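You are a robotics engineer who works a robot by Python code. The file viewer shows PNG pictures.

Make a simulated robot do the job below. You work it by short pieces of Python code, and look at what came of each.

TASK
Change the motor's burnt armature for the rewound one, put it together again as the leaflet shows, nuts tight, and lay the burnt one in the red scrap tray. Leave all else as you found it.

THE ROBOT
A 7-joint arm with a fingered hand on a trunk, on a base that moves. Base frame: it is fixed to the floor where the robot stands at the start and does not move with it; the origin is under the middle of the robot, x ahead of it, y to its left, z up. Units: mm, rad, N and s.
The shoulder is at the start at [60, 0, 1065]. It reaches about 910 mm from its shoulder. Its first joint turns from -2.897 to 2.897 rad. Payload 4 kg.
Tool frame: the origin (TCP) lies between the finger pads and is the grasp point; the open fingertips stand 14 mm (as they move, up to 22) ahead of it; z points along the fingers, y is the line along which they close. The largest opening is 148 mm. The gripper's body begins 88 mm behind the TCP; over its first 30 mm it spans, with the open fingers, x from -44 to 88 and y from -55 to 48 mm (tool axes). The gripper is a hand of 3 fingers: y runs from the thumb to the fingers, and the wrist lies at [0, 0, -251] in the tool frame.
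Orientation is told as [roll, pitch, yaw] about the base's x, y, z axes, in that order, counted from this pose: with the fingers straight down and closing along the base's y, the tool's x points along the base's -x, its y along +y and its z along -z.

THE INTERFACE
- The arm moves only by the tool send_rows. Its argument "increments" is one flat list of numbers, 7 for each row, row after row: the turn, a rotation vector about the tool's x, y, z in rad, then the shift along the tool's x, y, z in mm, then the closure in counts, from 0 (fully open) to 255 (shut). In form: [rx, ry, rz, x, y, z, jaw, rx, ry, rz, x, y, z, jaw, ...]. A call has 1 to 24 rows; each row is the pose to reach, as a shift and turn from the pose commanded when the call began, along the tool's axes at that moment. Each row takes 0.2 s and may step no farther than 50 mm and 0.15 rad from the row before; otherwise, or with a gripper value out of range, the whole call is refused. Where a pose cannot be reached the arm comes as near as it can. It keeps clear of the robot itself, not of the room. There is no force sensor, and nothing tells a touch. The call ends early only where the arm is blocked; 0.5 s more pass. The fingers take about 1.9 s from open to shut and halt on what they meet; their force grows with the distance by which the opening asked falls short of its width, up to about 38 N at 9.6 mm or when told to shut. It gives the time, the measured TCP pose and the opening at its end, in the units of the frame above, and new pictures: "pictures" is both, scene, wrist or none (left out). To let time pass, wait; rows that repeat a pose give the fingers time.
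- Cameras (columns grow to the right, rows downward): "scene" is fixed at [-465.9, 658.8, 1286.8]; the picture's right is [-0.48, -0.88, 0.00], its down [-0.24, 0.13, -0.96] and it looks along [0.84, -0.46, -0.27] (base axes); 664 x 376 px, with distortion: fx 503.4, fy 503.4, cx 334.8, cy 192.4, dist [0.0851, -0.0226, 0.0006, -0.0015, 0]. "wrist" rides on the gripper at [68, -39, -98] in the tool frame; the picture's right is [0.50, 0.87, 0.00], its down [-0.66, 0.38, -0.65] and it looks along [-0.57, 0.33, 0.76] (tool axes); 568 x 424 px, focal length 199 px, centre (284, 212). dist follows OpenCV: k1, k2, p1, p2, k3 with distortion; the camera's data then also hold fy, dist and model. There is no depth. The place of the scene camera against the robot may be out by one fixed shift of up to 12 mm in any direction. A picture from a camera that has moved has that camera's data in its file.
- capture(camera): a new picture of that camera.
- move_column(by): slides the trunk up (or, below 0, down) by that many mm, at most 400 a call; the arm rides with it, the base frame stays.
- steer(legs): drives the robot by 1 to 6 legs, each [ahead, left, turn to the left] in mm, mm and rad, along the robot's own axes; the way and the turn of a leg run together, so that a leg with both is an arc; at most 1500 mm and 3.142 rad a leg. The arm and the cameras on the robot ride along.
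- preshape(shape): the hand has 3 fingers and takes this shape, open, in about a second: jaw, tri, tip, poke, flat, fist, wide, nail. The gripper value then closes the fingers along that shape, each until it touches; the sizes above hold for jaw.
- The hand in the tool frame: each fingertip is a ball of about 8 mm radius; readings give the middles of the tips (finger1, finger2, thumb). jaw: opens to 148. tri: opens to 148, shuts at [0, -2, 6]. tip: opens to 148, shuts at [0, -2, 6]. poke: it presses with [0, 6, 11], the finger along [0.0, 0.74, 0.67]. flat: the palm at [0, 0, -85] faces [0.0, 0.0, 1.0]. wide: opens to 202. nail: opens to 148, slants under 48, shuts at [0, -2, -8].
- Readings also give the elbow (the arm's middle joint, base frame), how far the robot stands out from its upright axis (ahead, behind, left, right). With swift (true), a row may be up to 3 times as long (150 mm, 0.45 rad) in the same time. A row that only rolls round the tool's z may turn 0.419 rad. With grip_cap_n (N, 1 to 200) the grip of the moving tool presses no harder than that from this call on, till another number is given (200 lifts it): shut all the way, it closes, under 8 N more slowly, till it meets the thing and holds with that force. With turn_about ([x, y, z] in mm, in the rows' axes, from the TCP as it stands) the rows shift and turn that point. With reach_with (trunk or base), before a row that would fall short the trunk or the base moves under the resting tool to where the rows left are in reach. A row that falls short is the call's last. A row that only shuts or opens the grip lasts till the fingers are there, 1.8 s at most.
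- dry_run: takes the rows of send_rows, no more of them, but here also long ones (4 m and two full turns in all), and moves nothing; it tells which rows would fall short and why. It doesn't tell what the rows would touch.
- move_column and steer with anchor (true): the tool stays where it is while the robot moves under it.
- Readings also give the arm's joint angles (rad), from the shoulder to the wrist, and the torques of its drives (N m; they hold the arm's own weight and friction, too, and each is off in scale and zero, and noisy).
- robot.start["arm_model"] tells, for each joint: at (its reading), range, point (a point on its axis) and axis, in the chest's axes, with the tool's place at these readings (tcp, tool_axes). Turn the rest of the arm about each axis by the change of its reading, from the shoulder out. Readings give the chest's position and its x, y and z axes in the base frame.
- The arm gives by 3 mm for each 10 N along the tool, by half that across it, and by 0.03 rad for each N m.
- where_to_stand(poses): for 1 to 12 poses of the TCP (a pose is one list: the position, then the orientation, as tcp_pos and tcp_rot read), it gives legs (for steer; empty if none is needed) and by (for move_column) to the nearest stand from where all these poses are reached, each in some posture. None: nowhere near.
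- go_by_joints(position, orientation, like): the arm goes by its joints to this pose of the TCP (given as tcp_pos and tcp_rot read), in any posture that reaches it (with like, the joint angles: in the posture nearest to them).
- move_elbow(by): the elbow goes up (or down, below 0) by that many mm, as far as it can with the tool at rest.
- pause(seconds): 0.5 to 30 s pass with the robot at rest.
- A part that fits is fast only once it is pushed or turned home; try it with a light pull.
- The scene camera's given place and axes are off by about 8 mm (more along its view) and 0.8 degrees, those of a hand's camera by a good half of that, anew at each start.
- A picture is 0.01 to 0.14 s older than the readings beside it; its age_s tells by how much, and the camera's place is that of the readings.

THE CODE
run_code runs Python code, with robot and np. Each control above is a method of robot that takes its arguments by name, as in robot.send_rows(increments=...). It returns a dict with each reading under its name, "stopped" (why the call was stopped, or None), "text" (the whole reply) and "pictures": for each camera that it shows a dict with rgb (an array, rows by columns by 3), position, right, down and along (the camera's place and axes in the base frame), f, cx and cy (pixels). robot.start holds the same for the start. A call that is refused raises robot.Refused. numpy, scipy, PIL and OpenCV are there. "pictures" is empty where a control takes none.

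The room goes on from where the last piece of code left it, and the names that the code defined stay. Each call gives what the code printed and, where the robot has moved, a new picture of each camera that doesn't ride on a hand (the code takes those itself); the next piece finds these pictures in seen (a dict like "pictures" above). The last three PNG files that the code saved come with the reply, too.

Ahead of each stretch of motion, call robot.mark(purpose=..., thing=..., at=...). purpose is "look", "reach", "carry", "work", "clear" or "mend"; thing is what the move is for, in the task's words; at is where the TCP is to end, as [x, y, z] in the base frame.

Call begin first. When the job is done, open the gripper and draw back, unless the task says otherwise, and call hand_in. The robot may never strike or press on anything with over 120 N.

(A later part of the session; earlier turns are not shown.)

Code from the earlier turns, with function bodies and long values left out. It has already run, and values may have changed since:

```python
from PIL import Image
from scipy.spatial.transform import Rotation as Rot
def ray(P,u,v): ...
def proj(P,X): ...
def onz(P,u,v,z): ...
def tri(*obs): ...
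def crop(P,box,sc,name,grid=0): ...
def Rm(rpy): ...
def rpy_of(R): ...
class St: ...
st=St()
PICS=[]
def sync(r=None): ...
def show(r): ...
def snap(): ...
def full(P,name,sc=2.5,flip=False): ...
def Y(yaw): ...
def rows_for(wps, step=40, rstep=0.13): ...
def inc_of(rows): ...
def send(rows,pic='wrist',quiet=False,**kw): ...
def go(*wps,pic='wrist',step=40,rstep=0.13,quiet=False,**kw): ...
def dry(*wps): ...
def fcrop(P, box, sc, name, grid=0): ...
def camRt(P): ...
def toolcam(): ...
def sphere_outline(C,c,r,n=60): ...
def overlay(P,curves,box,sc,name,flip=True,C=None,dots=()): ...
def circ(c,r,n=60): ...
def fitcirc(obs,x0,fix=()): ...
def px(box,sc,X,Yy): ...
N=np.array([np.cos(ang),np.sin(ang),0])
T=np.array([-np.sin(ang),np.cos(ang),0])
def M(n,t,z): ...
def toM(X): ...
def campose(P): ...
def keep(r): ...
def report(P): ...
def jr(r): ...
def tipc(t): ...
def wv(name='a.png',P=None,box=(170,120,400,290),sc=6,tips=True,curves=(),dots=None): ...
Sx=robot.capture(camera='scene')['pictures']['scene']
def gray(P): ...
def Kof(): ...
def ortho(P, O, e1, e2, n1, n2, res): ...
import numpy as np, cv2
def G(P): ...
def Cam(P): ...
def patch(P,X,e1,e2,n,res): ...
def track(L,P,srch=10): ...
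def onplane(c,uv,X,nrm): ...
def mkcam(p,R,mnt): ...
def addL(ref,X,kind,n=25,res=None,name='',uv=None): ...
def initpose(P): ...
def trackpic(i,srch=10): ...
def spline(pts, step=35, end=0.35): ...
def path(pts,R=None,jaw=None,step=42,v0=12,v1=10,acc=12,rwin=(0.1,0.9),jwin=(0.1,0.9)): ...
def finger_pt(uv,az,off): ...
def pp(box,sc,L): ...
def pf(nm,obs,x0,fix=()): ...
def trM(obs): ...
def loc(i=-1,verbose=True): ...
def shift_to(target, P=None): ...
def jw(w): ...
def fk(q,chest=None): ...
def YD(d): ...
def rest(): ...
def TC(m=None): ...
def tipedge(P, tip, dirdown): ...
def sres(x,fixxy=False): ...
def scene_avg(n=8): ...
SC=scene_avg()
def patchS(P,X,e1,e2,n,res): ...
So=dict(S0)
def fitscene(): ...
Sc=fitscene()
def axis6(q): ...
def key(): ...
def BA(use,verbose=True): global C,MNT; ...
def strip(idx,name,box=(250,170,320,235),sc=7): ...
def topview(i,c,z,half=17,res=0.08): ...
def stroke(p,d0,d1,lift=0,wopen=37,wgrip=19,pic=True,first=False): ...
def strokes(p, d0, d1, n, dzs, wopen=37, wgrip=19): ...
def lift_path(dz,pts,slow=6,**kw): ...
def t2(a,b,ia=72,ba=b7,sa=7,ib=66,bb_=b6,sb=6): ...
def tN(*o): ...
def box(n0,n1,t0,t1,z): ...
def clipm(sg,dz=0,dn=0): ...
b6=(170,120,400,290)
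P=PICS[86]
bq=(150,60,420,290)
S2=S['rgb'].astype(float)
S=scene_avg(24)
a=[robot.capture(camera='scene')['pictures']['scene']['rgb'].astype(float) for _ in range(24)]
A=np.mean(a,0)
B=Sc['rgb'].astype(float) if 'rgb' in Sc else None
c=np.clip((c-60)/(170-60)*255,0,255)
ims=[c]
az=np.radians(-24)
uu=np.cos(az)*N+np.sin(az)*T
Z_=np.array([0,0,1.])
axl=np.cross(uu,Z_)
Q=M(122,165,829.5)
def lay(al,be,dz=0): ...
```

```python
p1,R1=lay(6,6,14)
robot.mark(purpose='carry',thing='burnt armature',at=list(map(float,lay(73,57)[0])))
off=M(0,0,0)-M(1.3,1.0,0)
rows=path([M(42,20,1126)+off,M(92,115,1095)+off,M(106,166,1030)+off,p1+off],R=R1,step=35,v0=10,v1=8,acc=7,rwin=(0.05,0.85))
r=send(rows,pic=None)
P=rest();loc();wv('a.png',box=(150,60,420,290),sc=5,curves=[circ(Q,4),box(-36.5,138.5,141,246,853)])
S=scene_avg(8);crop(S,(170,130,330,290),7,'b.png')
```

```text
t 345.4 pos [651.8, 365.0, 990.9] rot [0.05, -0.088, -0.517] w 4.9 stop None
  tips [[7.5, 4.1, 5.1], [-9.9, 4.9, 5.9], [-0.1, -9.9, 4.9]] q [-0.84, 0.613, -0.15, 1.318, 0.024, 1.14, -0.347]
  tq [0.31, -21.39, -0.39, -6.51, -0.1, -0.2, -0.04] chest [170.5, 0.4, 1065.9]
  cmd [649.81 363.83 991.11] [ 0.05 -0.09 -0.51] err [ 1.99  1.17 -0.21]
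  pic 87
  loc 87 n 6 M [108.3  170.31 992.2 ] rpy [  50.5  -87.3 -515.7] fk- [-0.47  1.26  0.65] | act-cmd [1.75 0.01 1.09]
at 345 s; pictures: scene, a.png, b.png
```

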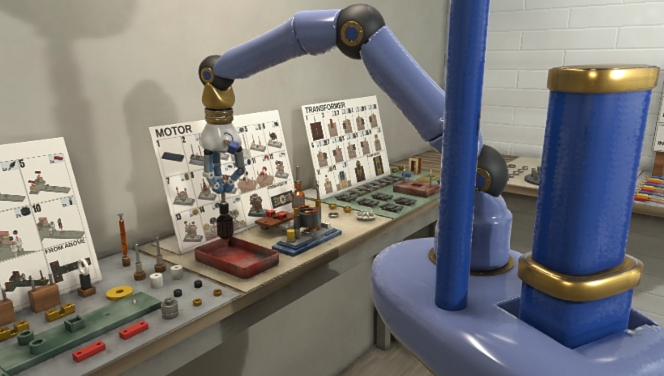

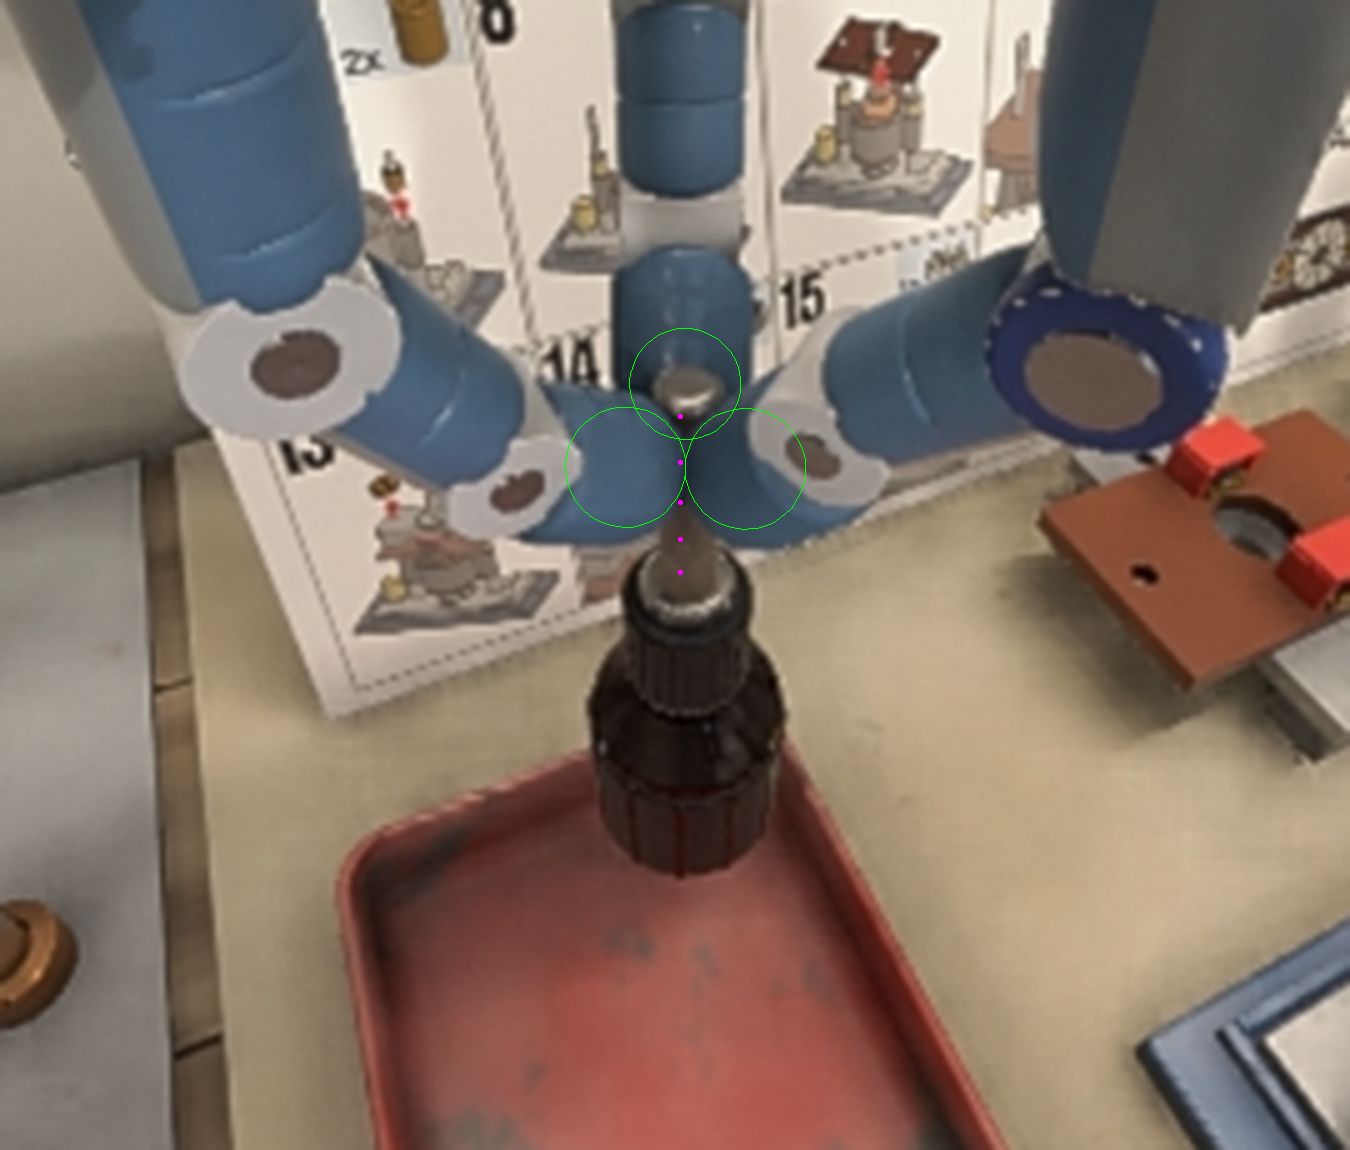

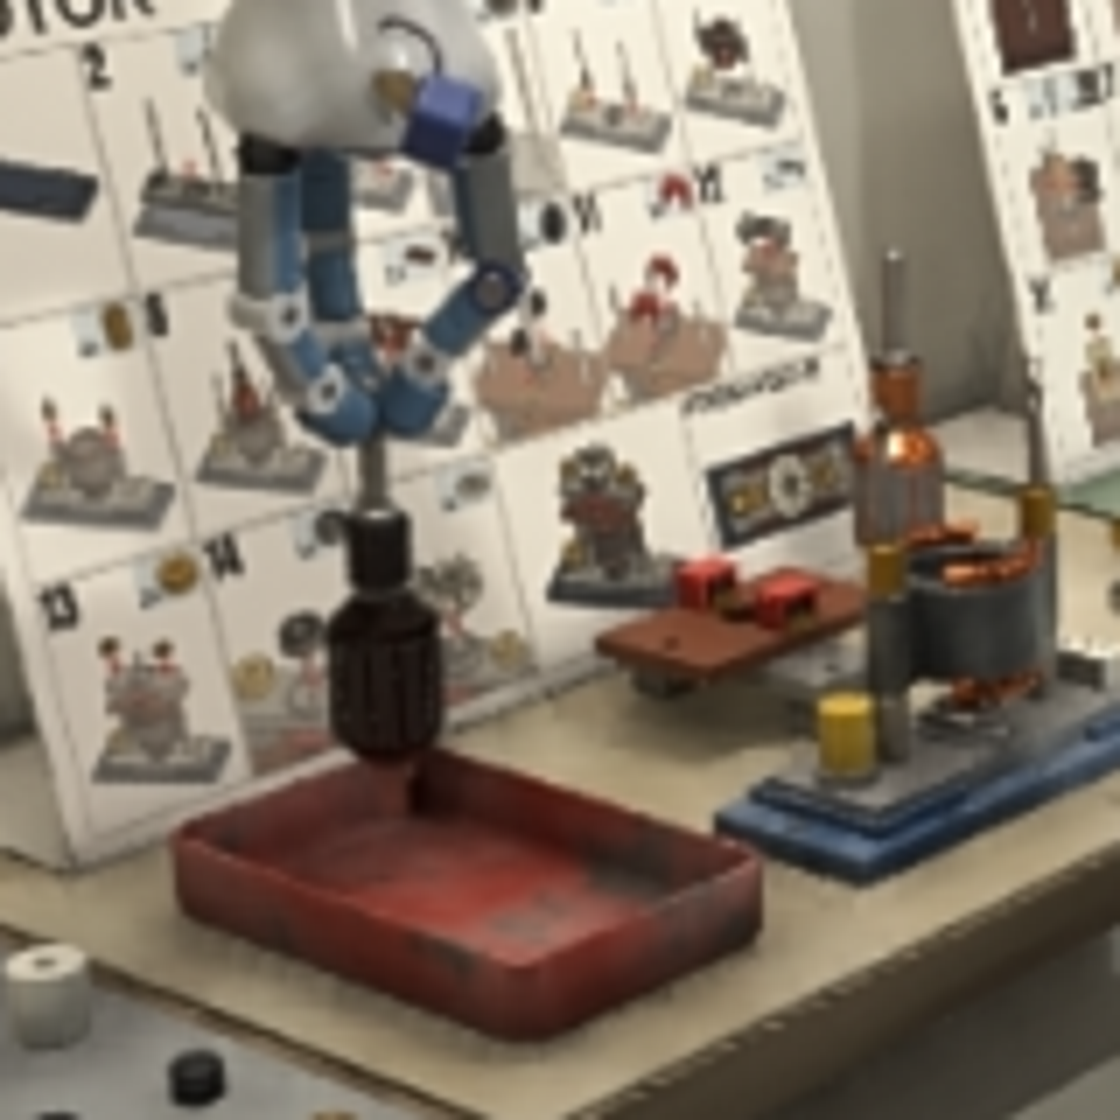

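```python
off=M(0,0,0)-M(1.5,0.3,1.0)
w=[]
p,R=lay(1.5,6,7);w.append((p+off,R,None,12))
p,R=lay(1.5,6,-0.5);w.append((p+off,R,None,4))
r=go(*w,pic=None)
w=[]
for al,be in [(5,7),(10,9),(16,13),(23,18),(30,24),(37,30),(44,36)]:
    p,R=lay(al,be,-0.5);w.append((p+off,R,None,30))
r=go(*w,pic=None)
P=rest();loc();wv('a.png',box=(150,60,420,290),sc=5)
S=scene_avg(8);crop(S,(170,130,330,290),7,'b.png')
```

```text
t 346.7 pos [662.7, 367.6, 979.4] rot [0.052, -0.088, -0.514] w 5.2 stop None
  tips [[7.5, 4.1, 5.1], [-9.9, 4.9, 5.9], [-0.1, -9.9, 4.9]] q [-0.822, 0.654, -0.147, 1.29, 0.028, 1.122, -0.36]
  tq [0.27, -17.97, -0.58, -4.55, -0.08, -0.17, 0.04] chest [170.1, 0.1, 1066.0]
  cmd [660.49 364.51 976.02] [ 0.05 -0.09 -0.51] err [2.21 3.09 3.38]
t 348.6 pos [561.6, 366.7, 939.5] rot [0.353, -0.535, -0.607] w 5.2 stop None
  tips [[6.9, 4.2, 6.0], [-9.2, 3.6, 4.8], [-0.6, -10.3, 6.1]] q [-1.597, 0.468, -0.599, 2.018, -0.644, 0.492, 0.567]
  tq [0.35, -13.92, -1.6, -5.01, -0.25, 0.09, -0.03] chest [170.3, 0.2, 1065.6]
  cmd [561.55 363.31 937.78] [ 0.35 -0.53 -0.61] err [0.05 3.39 1.72]
  pic 88
  loc 88 n 8 M [ 27.95 208.52 939.68] rpy [ 353.4 -534.8 -605.7] fk- [-0.29 -0.44  0.04] | act-cmd [1.81 1.81 1.9 ]
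at 349 s; pictures: scene, a.png, b.png
```

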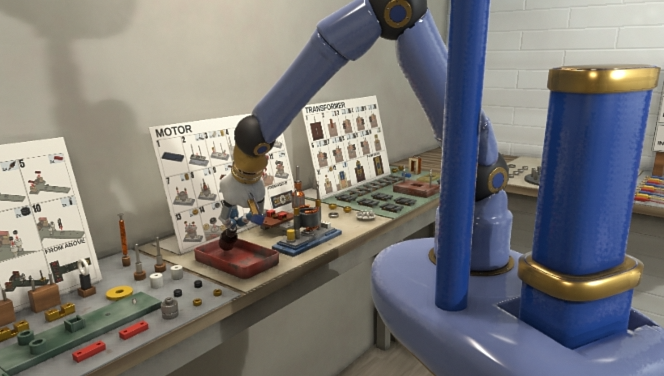

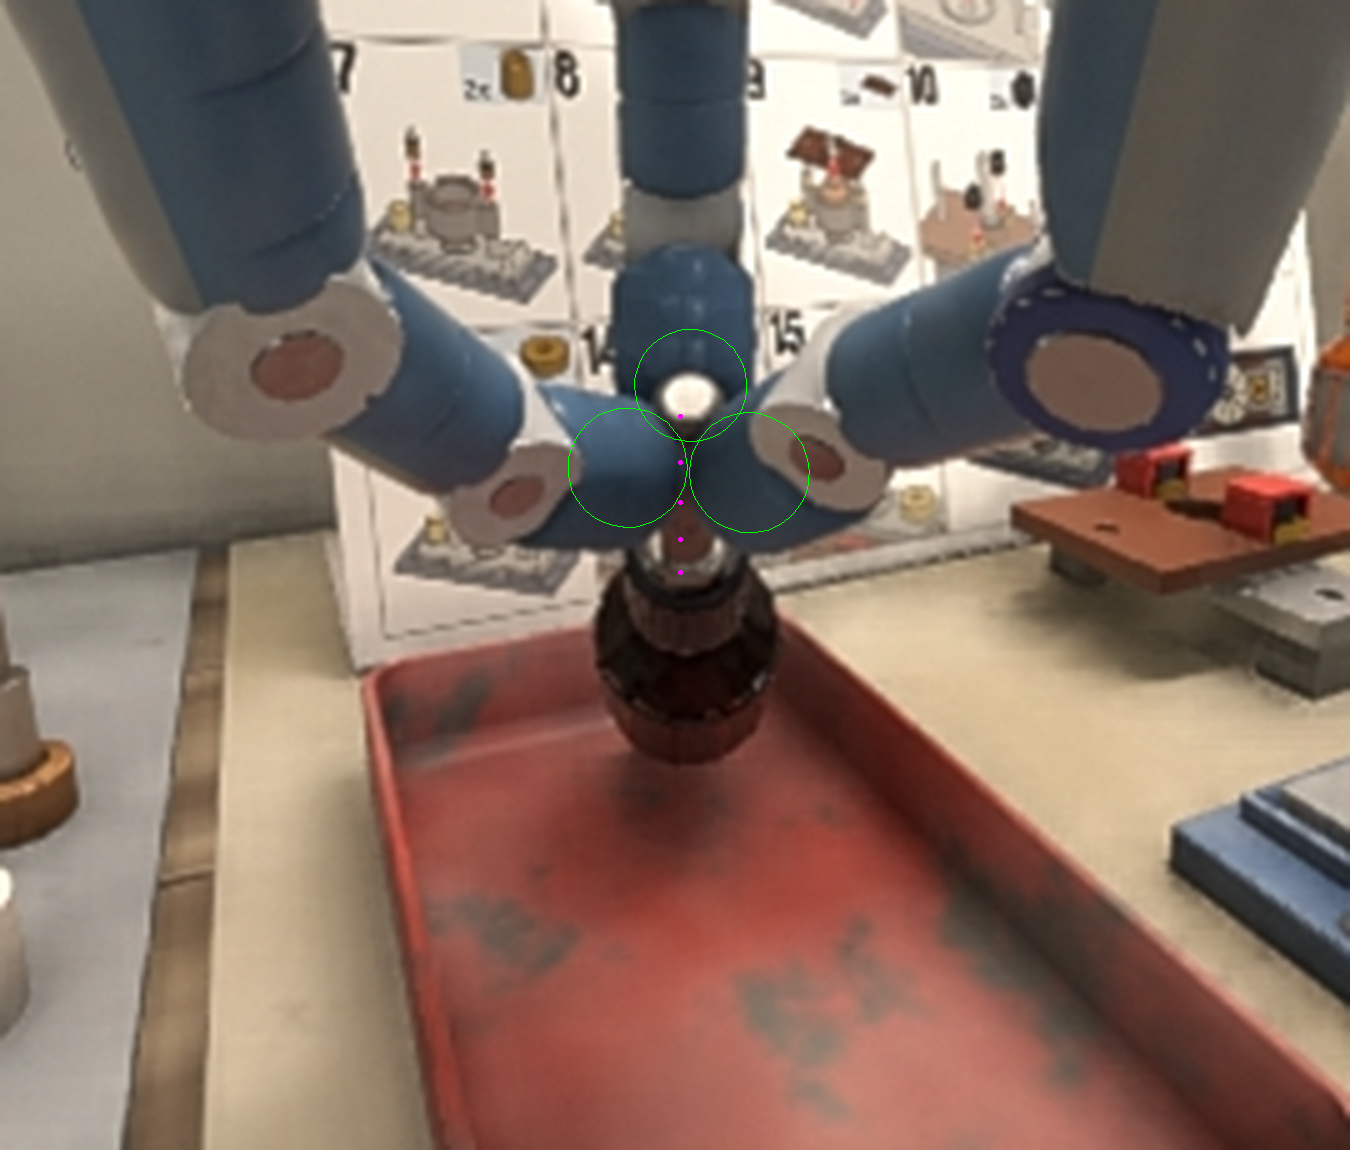

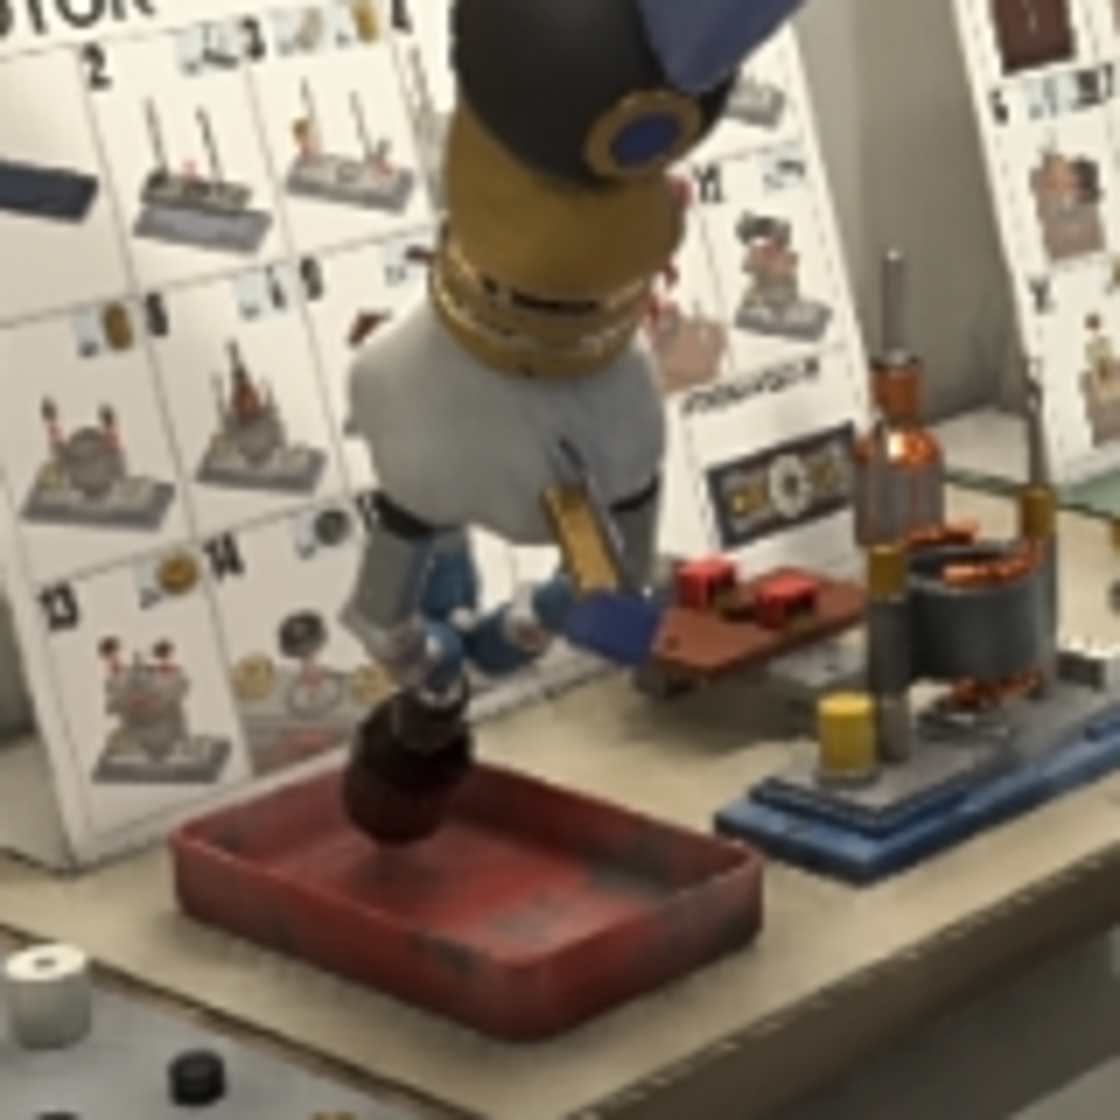

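```python
off=M(0,0,0)-M(1.5,1.0,1.5)
w=[]
for al,be in [(51,41),(58,46),(64,50),(70,53),(74,54)]:
    p,R=lay(al,be,2);w.append((p+off,R,None,30))
r=go(*w,pic=None)
P=rest();loc();wv('a.png',box=(150,60,420,290),sc=5)
S=scene_avg(8);crop(S,(170,130,330,290),7,'b.png')
```

```text
t 350.5 pos [520.7, 363.3, 884.3] rot [0.606, -0.777, -0.763] w 5.6 stop None
  tips [[8.0, 3.5, 6.1], [-9.2, 3.6, 4.8], [0.3, -10.3, 6.2]] q [-1.899, 0.73, -0.661, 2.173, -1.295, 0.527, 1.557]
  tq [-0.19, -14.8, -2.6, -2.44, -0.15, 0.54, 0.02] chest [170.3, 0.2, 1065.7]
  cmd [520.13 362.16 883.42] [ 0.6  -0.78 -0.76] err [0.57 1.14 0.88]
  pic 89
  loc 89 n 8 M [-11.08 224.3  886.01] rpy [ 606.9 -780.  -763.3] fk- [-0.05 -0.59 -0.97] | act-cmd [0.89 1.32 2.59]
at 350 s; pictures: scene, a.png, b.png
```

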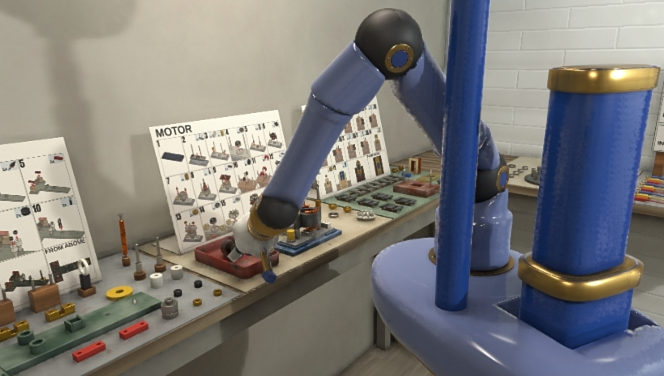

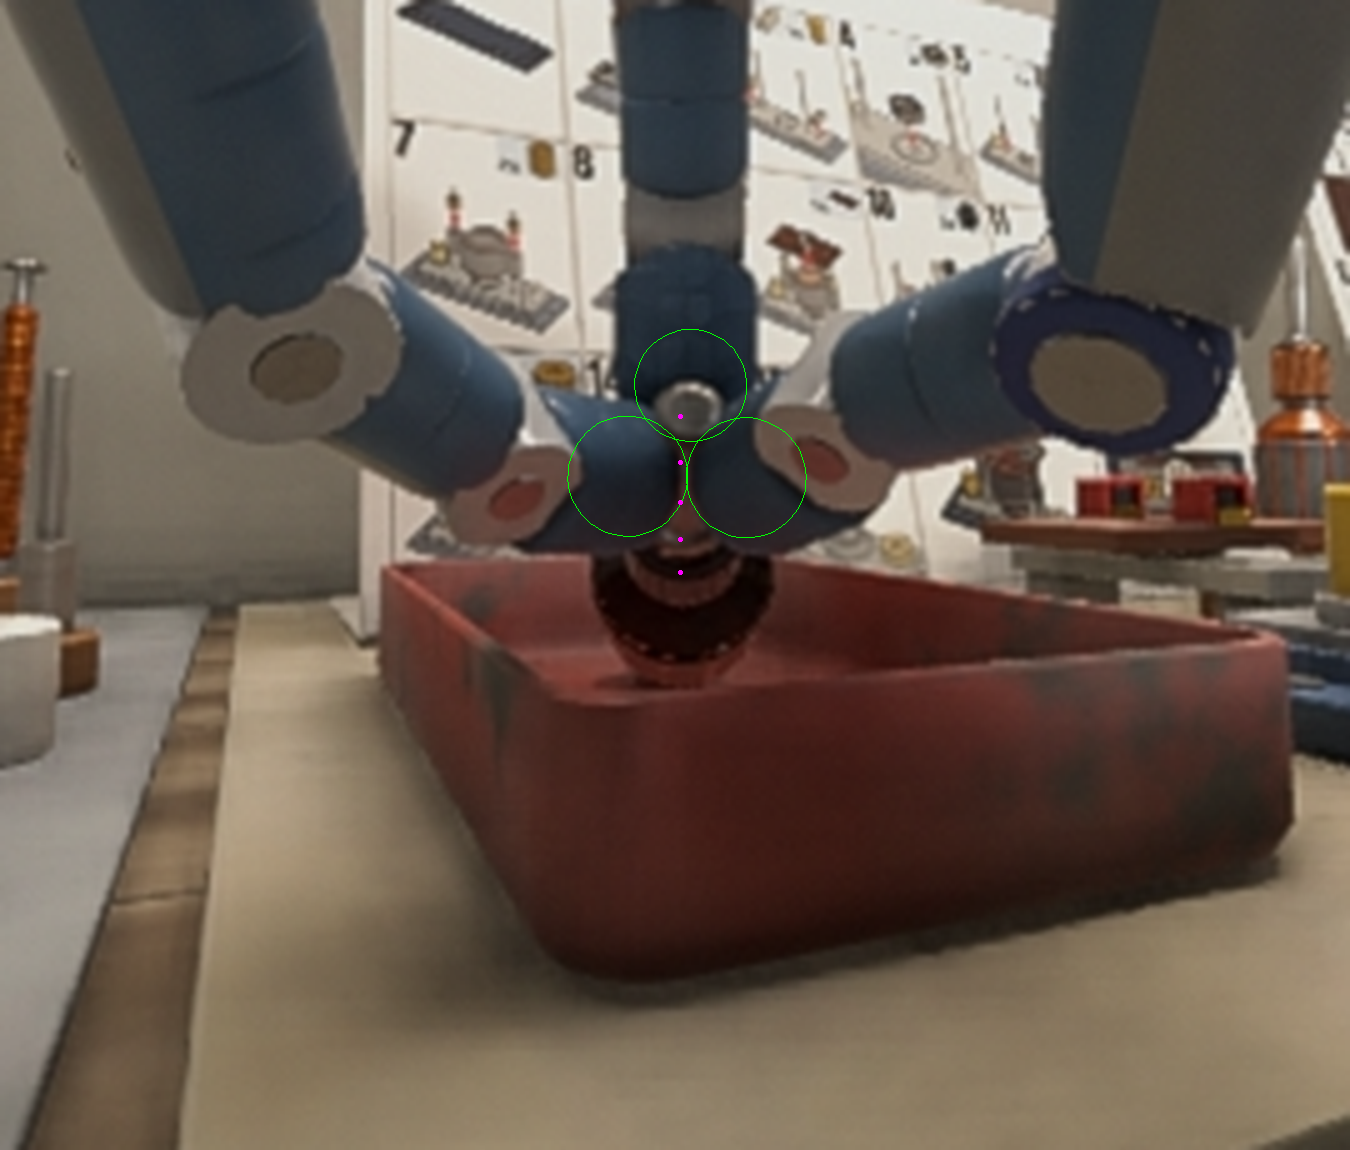

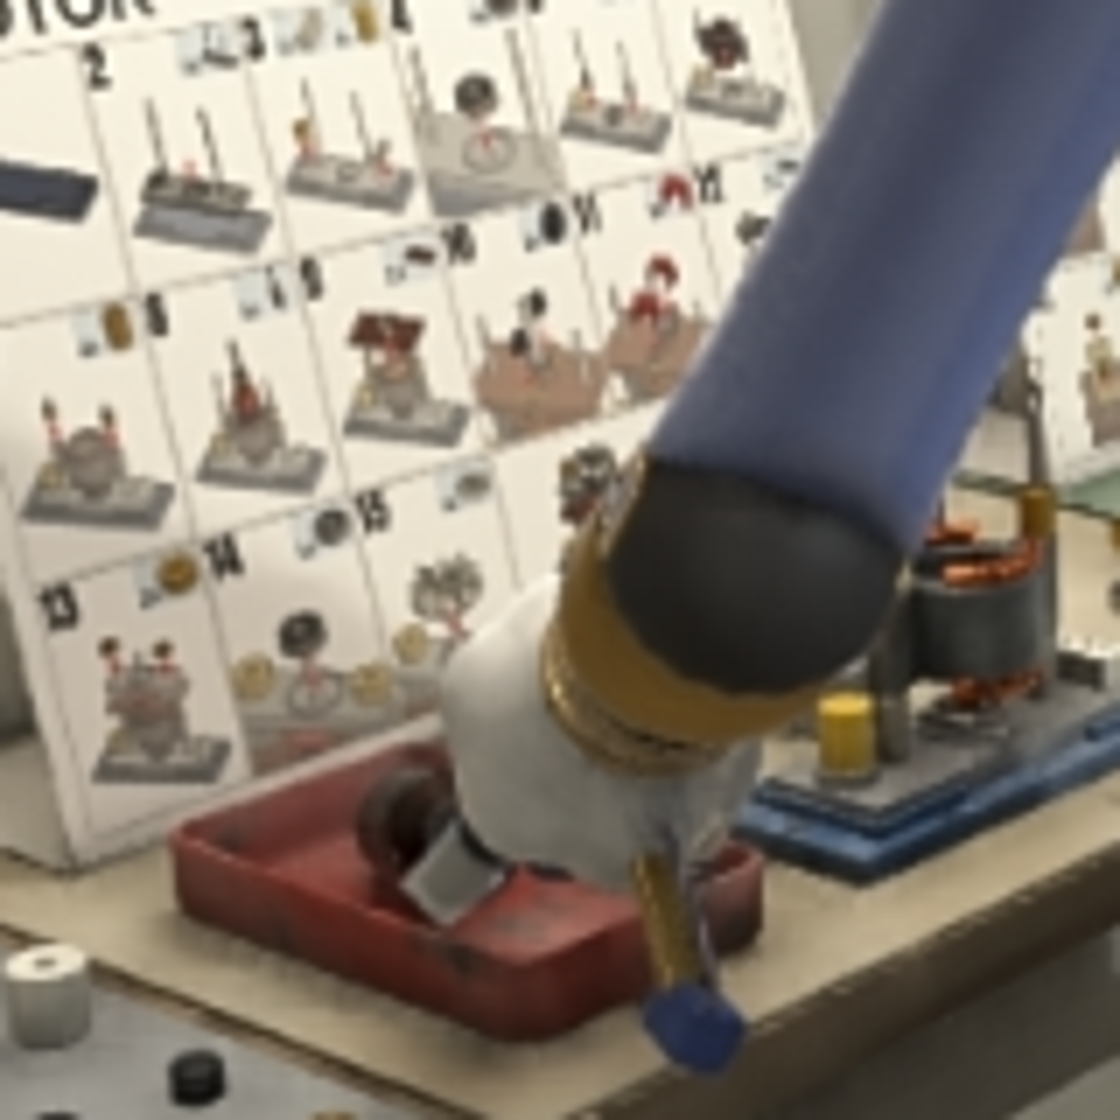

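```python
robot.mark(purpose='clear',thing='burnt armature',at=list(map(float,M(0,215,940))))
p=st.p.copy()
r=go((p+[0,0,-3],None,jw(30)),(None,None,None),(None,None,None),pic=None)
hv=M(142.8-1.5,-128.8-1.0,1000)
rows=path([M(-8,222,925),M(25,195,1000),M(85,70,1040),M(130,-90,1035),hv],R=YD(30),step=45,v0=14,v1=10,acc=10,rwin=(0.04,0.62))
for p_,R_,j_ in rows: print(toM(p_).round(0),toM(p_+R_@np.array([73,-42,-102])).round(0))
P=rest();wv('a.png',box=(150,60,420,290),sc=5)
```

```text
t 351.6 pos [520.9, 363.0, 880.8] rot [0.602, -0.779, -0.76] w 32.0 stop None
  tips [[19.7, 10.4, 5.3], [-19.0, 10.0, 4.9], [-0.4, -24.6, 5.1]] q [-1.895, 0.74, -0.66, 2.171, -1.299, 0.518, 1.566]
  tq [0.23, -14.78, -2.58, -2.51, -0.19, 0.76, 0.01] chest [170.1, 0.2, 1065.7]
  cmd [520.13 362.16 880.42] [ 0.6  -0.78 -0.76] err [0.77 0.84 0.38]
[-10. 223. 899.] [-131.  276.  891.]
[ -6. 220. 926.] [-130.  263.  928.]
[  4. 212. 952.] [-123.  245.  967.]
[ 15. 203. 976.] [-113.  224. 1004.]
[ 27. 187. 997.] [ -99.  198. 1037.]
[  39.  164. 1009.] [ -82.  164. 1061.]
[  52.  140. 1018.] [ -64.  129. 1082.]
[  63.  115. 1026.] [ -44.   95. 1101.]
[  75.   90. 1033.] [ -22.   61. 1118.]
[  86.   63. 1038.] [   1.   27. 1133.]
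[  94.   36. 1039.] [  21.   -6. 1141.]
[ 102.    8. 1038.] [  29.  -34. 1140.]
[ 110.  -19. 1037.] [  37.  -61. 1139.]
[ 118.  -47. 1036.] [  45.  -89. 1138.]
[ 126.  -74. 1034.] [  53. -116. 1136.]
[ 133. -100. 1024.] [  60. -142. 1126.]
[ 138. -119. 1009.] [  65. -161. 1111.]
[ 141. -130. 1000.] [  68. -172. 1102.]
  pic 90
at 352 s; pictures: scene, a.png
```

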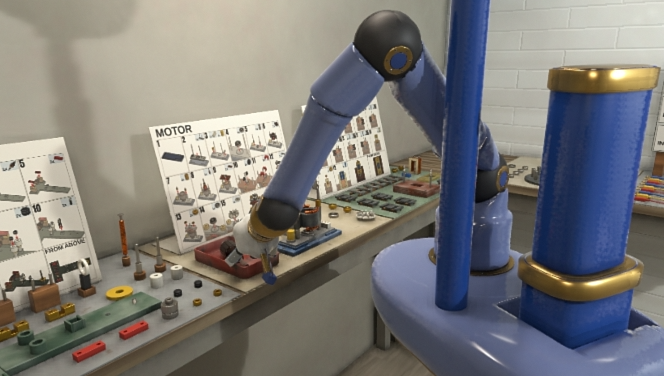

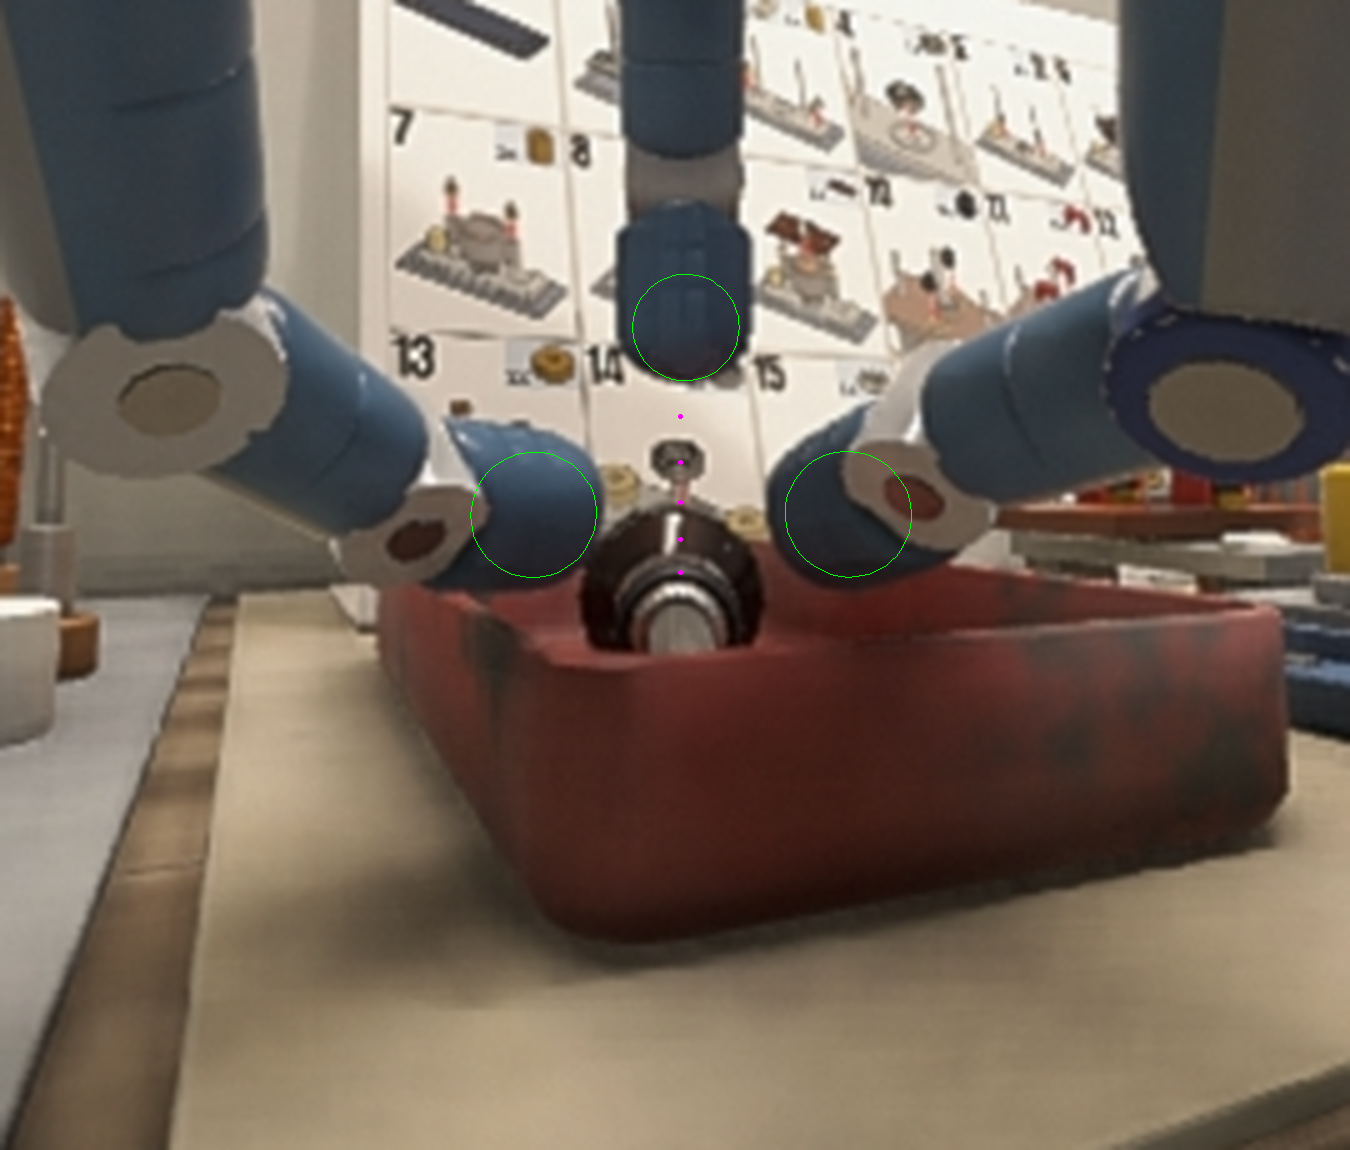

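```python
robot.mark(purpose='reach',thing='rewound armature',at=list(map(float,M(142.8,-128.8,977))))
hv=M(142.8-1.5,-128.8-1.0,1002)
rows=path([M(-8,222,925),M(25,195,1000),M(85,70,1040),M(132,-100,1035),hv],R=YD(30),step=45,v0=14,v1=10,acc=10,rwin=(0.04,0.62))
r=send(rows,pic=None)
P=rest();loc();wv('a.png')
S=scene_avg(8);crop(S,(170,130,330,290),7,'b.png')
```

```text
t 355.7 pos [807.6, 108.3, 1001.5] rot [0.003, -0.001, 0.429] w 30.0 stop None
  tips [[20.7, 10.9, 6.0], [-18.6, 10.4, 6.2], [0.7, -22.9, 5.7]] q [-0.262, 0.789, -0.168, 0.977, 0.124, 1.386, -1.878]
  tq [-0.15, -20.96, -0.53, -5.07, -0.05, -0.03, 0.05] chest [169.9, -0.0, 1063.7]
  cmd [ 806.79  105.7  1002.  ] [0.   0.   0.43] err [ 0.81  2.6  -0.5 ]
  pic 91
  loc 91 n 12 M [ 142.81 -128.99 1001.21] rpy [  3.2  -0.2 427.8] fk- [-0.25 -0.48 -1.3 ] | act-cmd [ 1.51  0.81 -0.79]
at 356 s; pictures: scene, a.png, b.png
```

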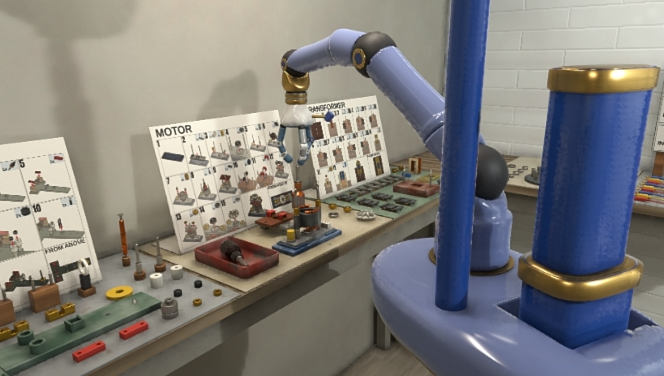

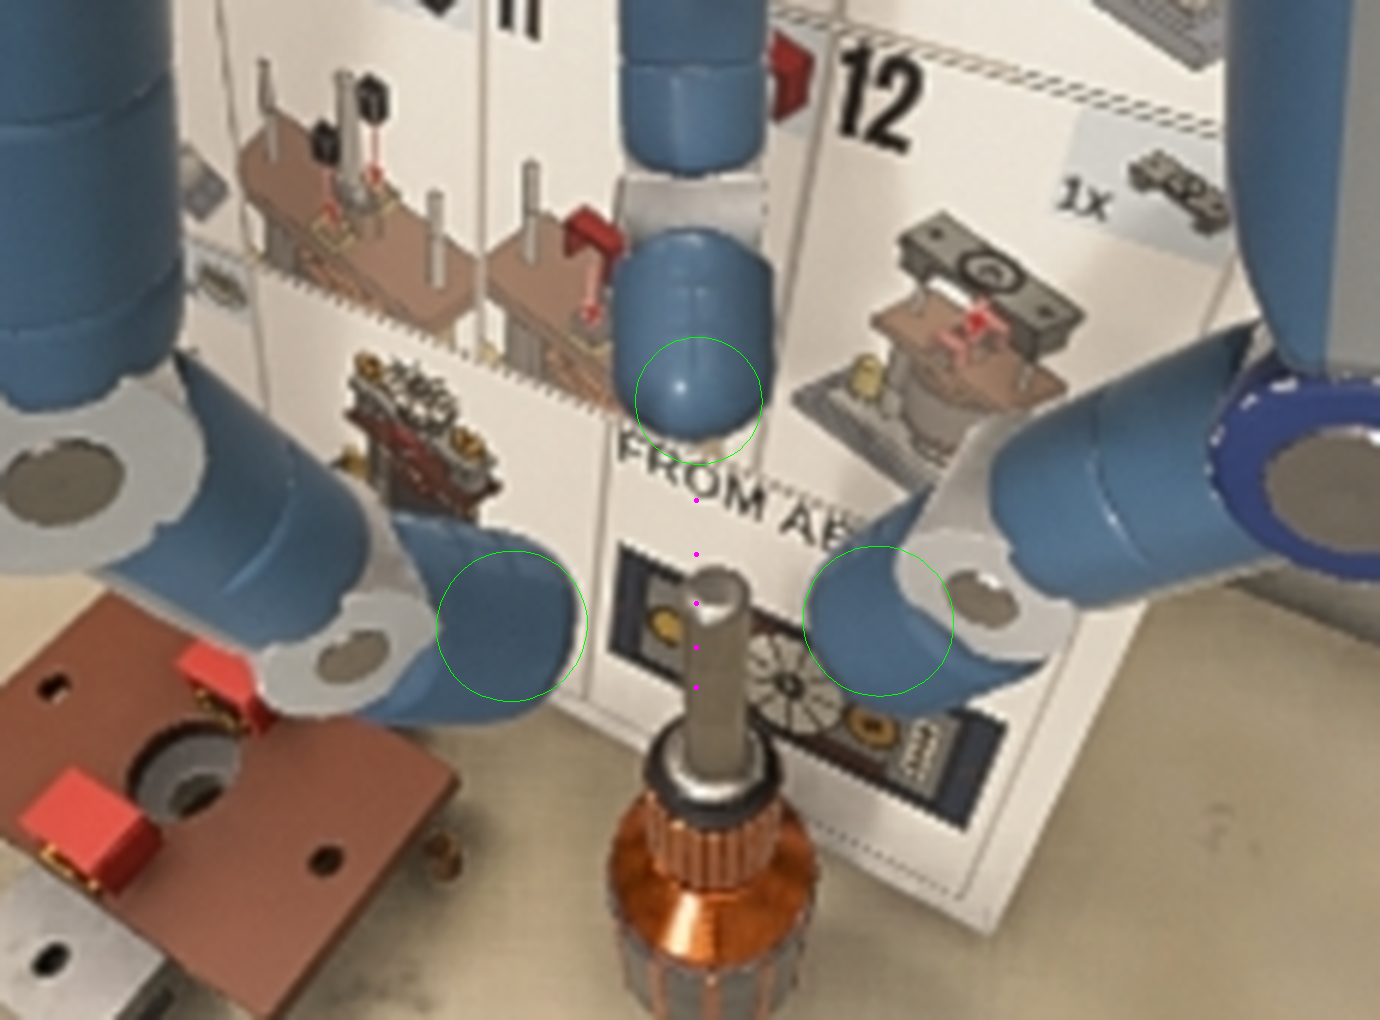

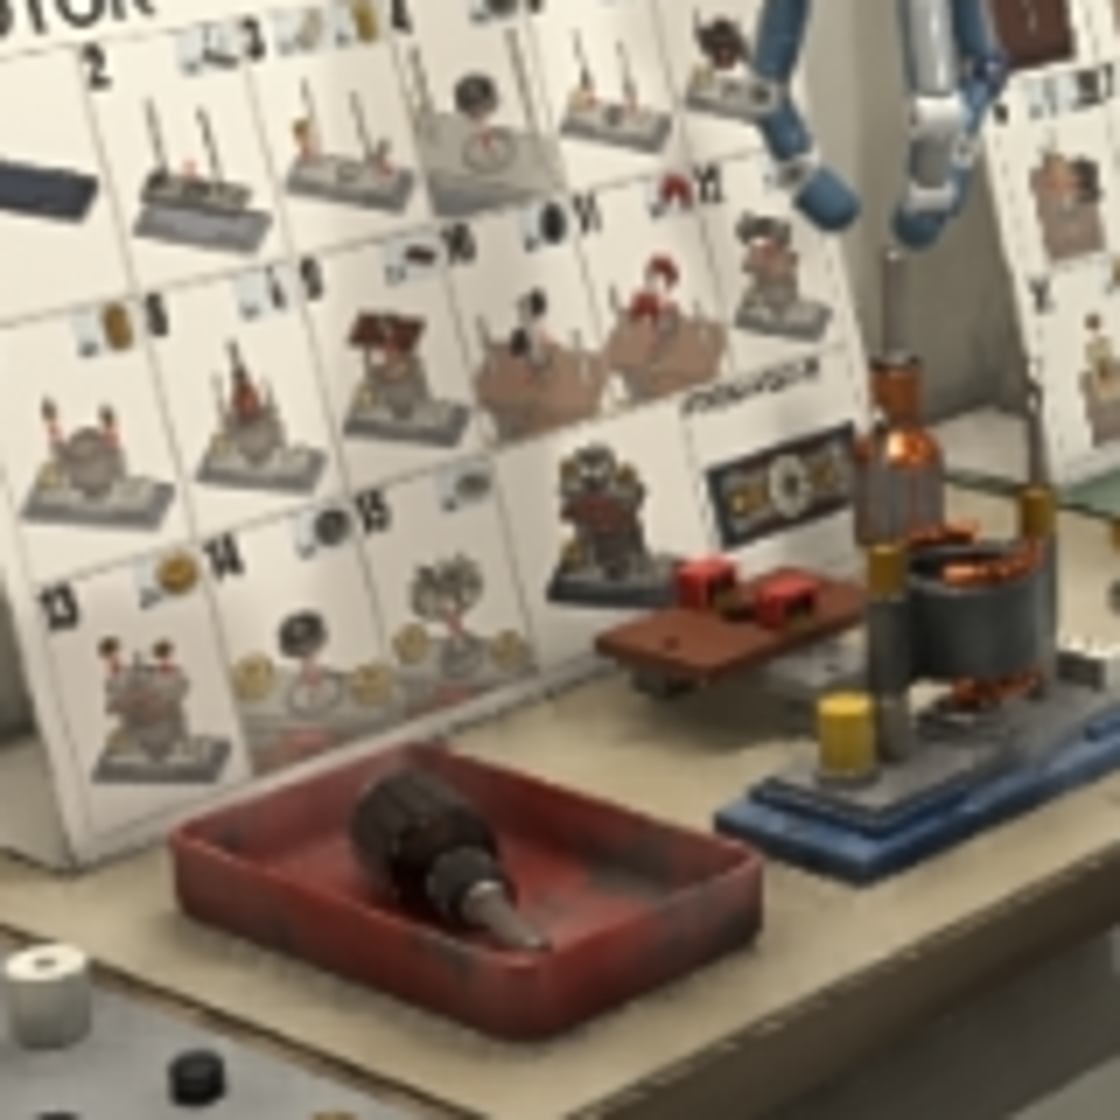

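```python
bq=(150,60,420,290);bb=(0,0,568,424)
print(tN((91,b6,6,(716,592)),(86,bq,5,(1327,572)),(83,bb,2.5,(1186,469))))
print(tN((91,b6,6,(716,592)),(86,bq,5,(1327,572))))
for z in (980,982,984):print(toM(onz(PICS[91]['cam'],*px(b6,6,716,592),z)))
# commutator-top ring centre
print(tN((91,b6,6,(713,762)),(86,bq,5,(1260,637)),(83,bb,2.5,(1120,545))))
print(toM(onz(PICS[83]['cam'],*px(b6,6,697,760),953)))
```

```text
(array([ 145.5 , -129.99,  979.34]), [1.0, 1.1, 0.1])
(array([ 145.68, -129.95,  979.05]), [1.0, 1.0])
[ 146.24 -129.77  980.  ]
[ 145.   -130.44  982.  ]
[ 143.77 -131.11  984.  ]
(array([ 145.44, -130.58,  935.54]), [0.7, 1.2, 1.9])
[ -2.09  -1.31 953.  ]
at 356 s; pictures: none, as the robot has not moved
```

```python
tg=M(145.5,-130.1,975.3)
robot.mark(purpose='reach',thing='rewound armature',at=list(map(float,tg)))
p=shift_to(tg)
r=go((p+[0,0,12],None,jw(26),16),(p,None,jw(18),12),(None,None,255),(None,None,None),(None,None,None),pic=None,grip_cap_n=15)
P=rest();loc();wv('a.png')
robot.mark(purpose='carry',thing='rewound armature',at=list(map(float,M(0,0,991))))
r=go((p+[0,0,8],None,None,4),(p+[0,0,32],None,None,12),pic=None)
P=rest();loc();wv('b.png',box=(150,60,420,290),sc=5)
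```

```text
t 358.8 pos [810.3, 107.2, 976.3] rot [0.002, -0.001, 0.429] w 7.0 stop None
  tips [[6.8, 3.0, 4.7], [-9.9, 6.3, 4.7], [0.5, -9.1, 5.4]] q [-0.26, 0.81, -0.161, 1.014, 0.122, 1.326, -1.88]
  tq [0.09, -23.25, -0.73, -6.65, -0.04, 0.07, 0.05] chest [170.3, 0.1, 1063.7]
  cmd [809.7  105.82 976.09] [0.   0.   0.43] err [0.6  1.38 0.21]
  pic 92
  loc 92 n 11 M [ 145.11 -130.89  976.63] rpy [  1.6  -0.4 428.9] fk- [ 0.09  0.22 -1.19] | act-cmd [1.12 0.02 0.54]
t 360.6 pos [810.4, 107.4, 1009.2] rot [0.002, -0.001, 0.429] w 6.9 stop None
  tips [[5.5, 4.3, 4.7], [-9.9, 6.3, 4.7], [0.5, -9.1, 5.4]] q [-0.255, 0.799, -0.157, 0.93, 0.115, 1.419, -1.871]
  tq [0.01, -23.43, -0.65, -6.84, -0.07, -0.02, 0.04] chest [170.3, 0.1, 1063.7]
  cmd [ 809.7   105.82 1008.09] [0.   0.   0.43] err [0.7  1.58 1.11]
  pic 93
  loc 93 n 12 M [ 146.03 -129.88 1009.74] rpy [  1.5  -0.8 428.8] fk- [ 0.14 -0.12 -0.89] | act-cmd [2.04 1.03 1.65]
at 361 s; pictures: scene, a.png, b.png
```

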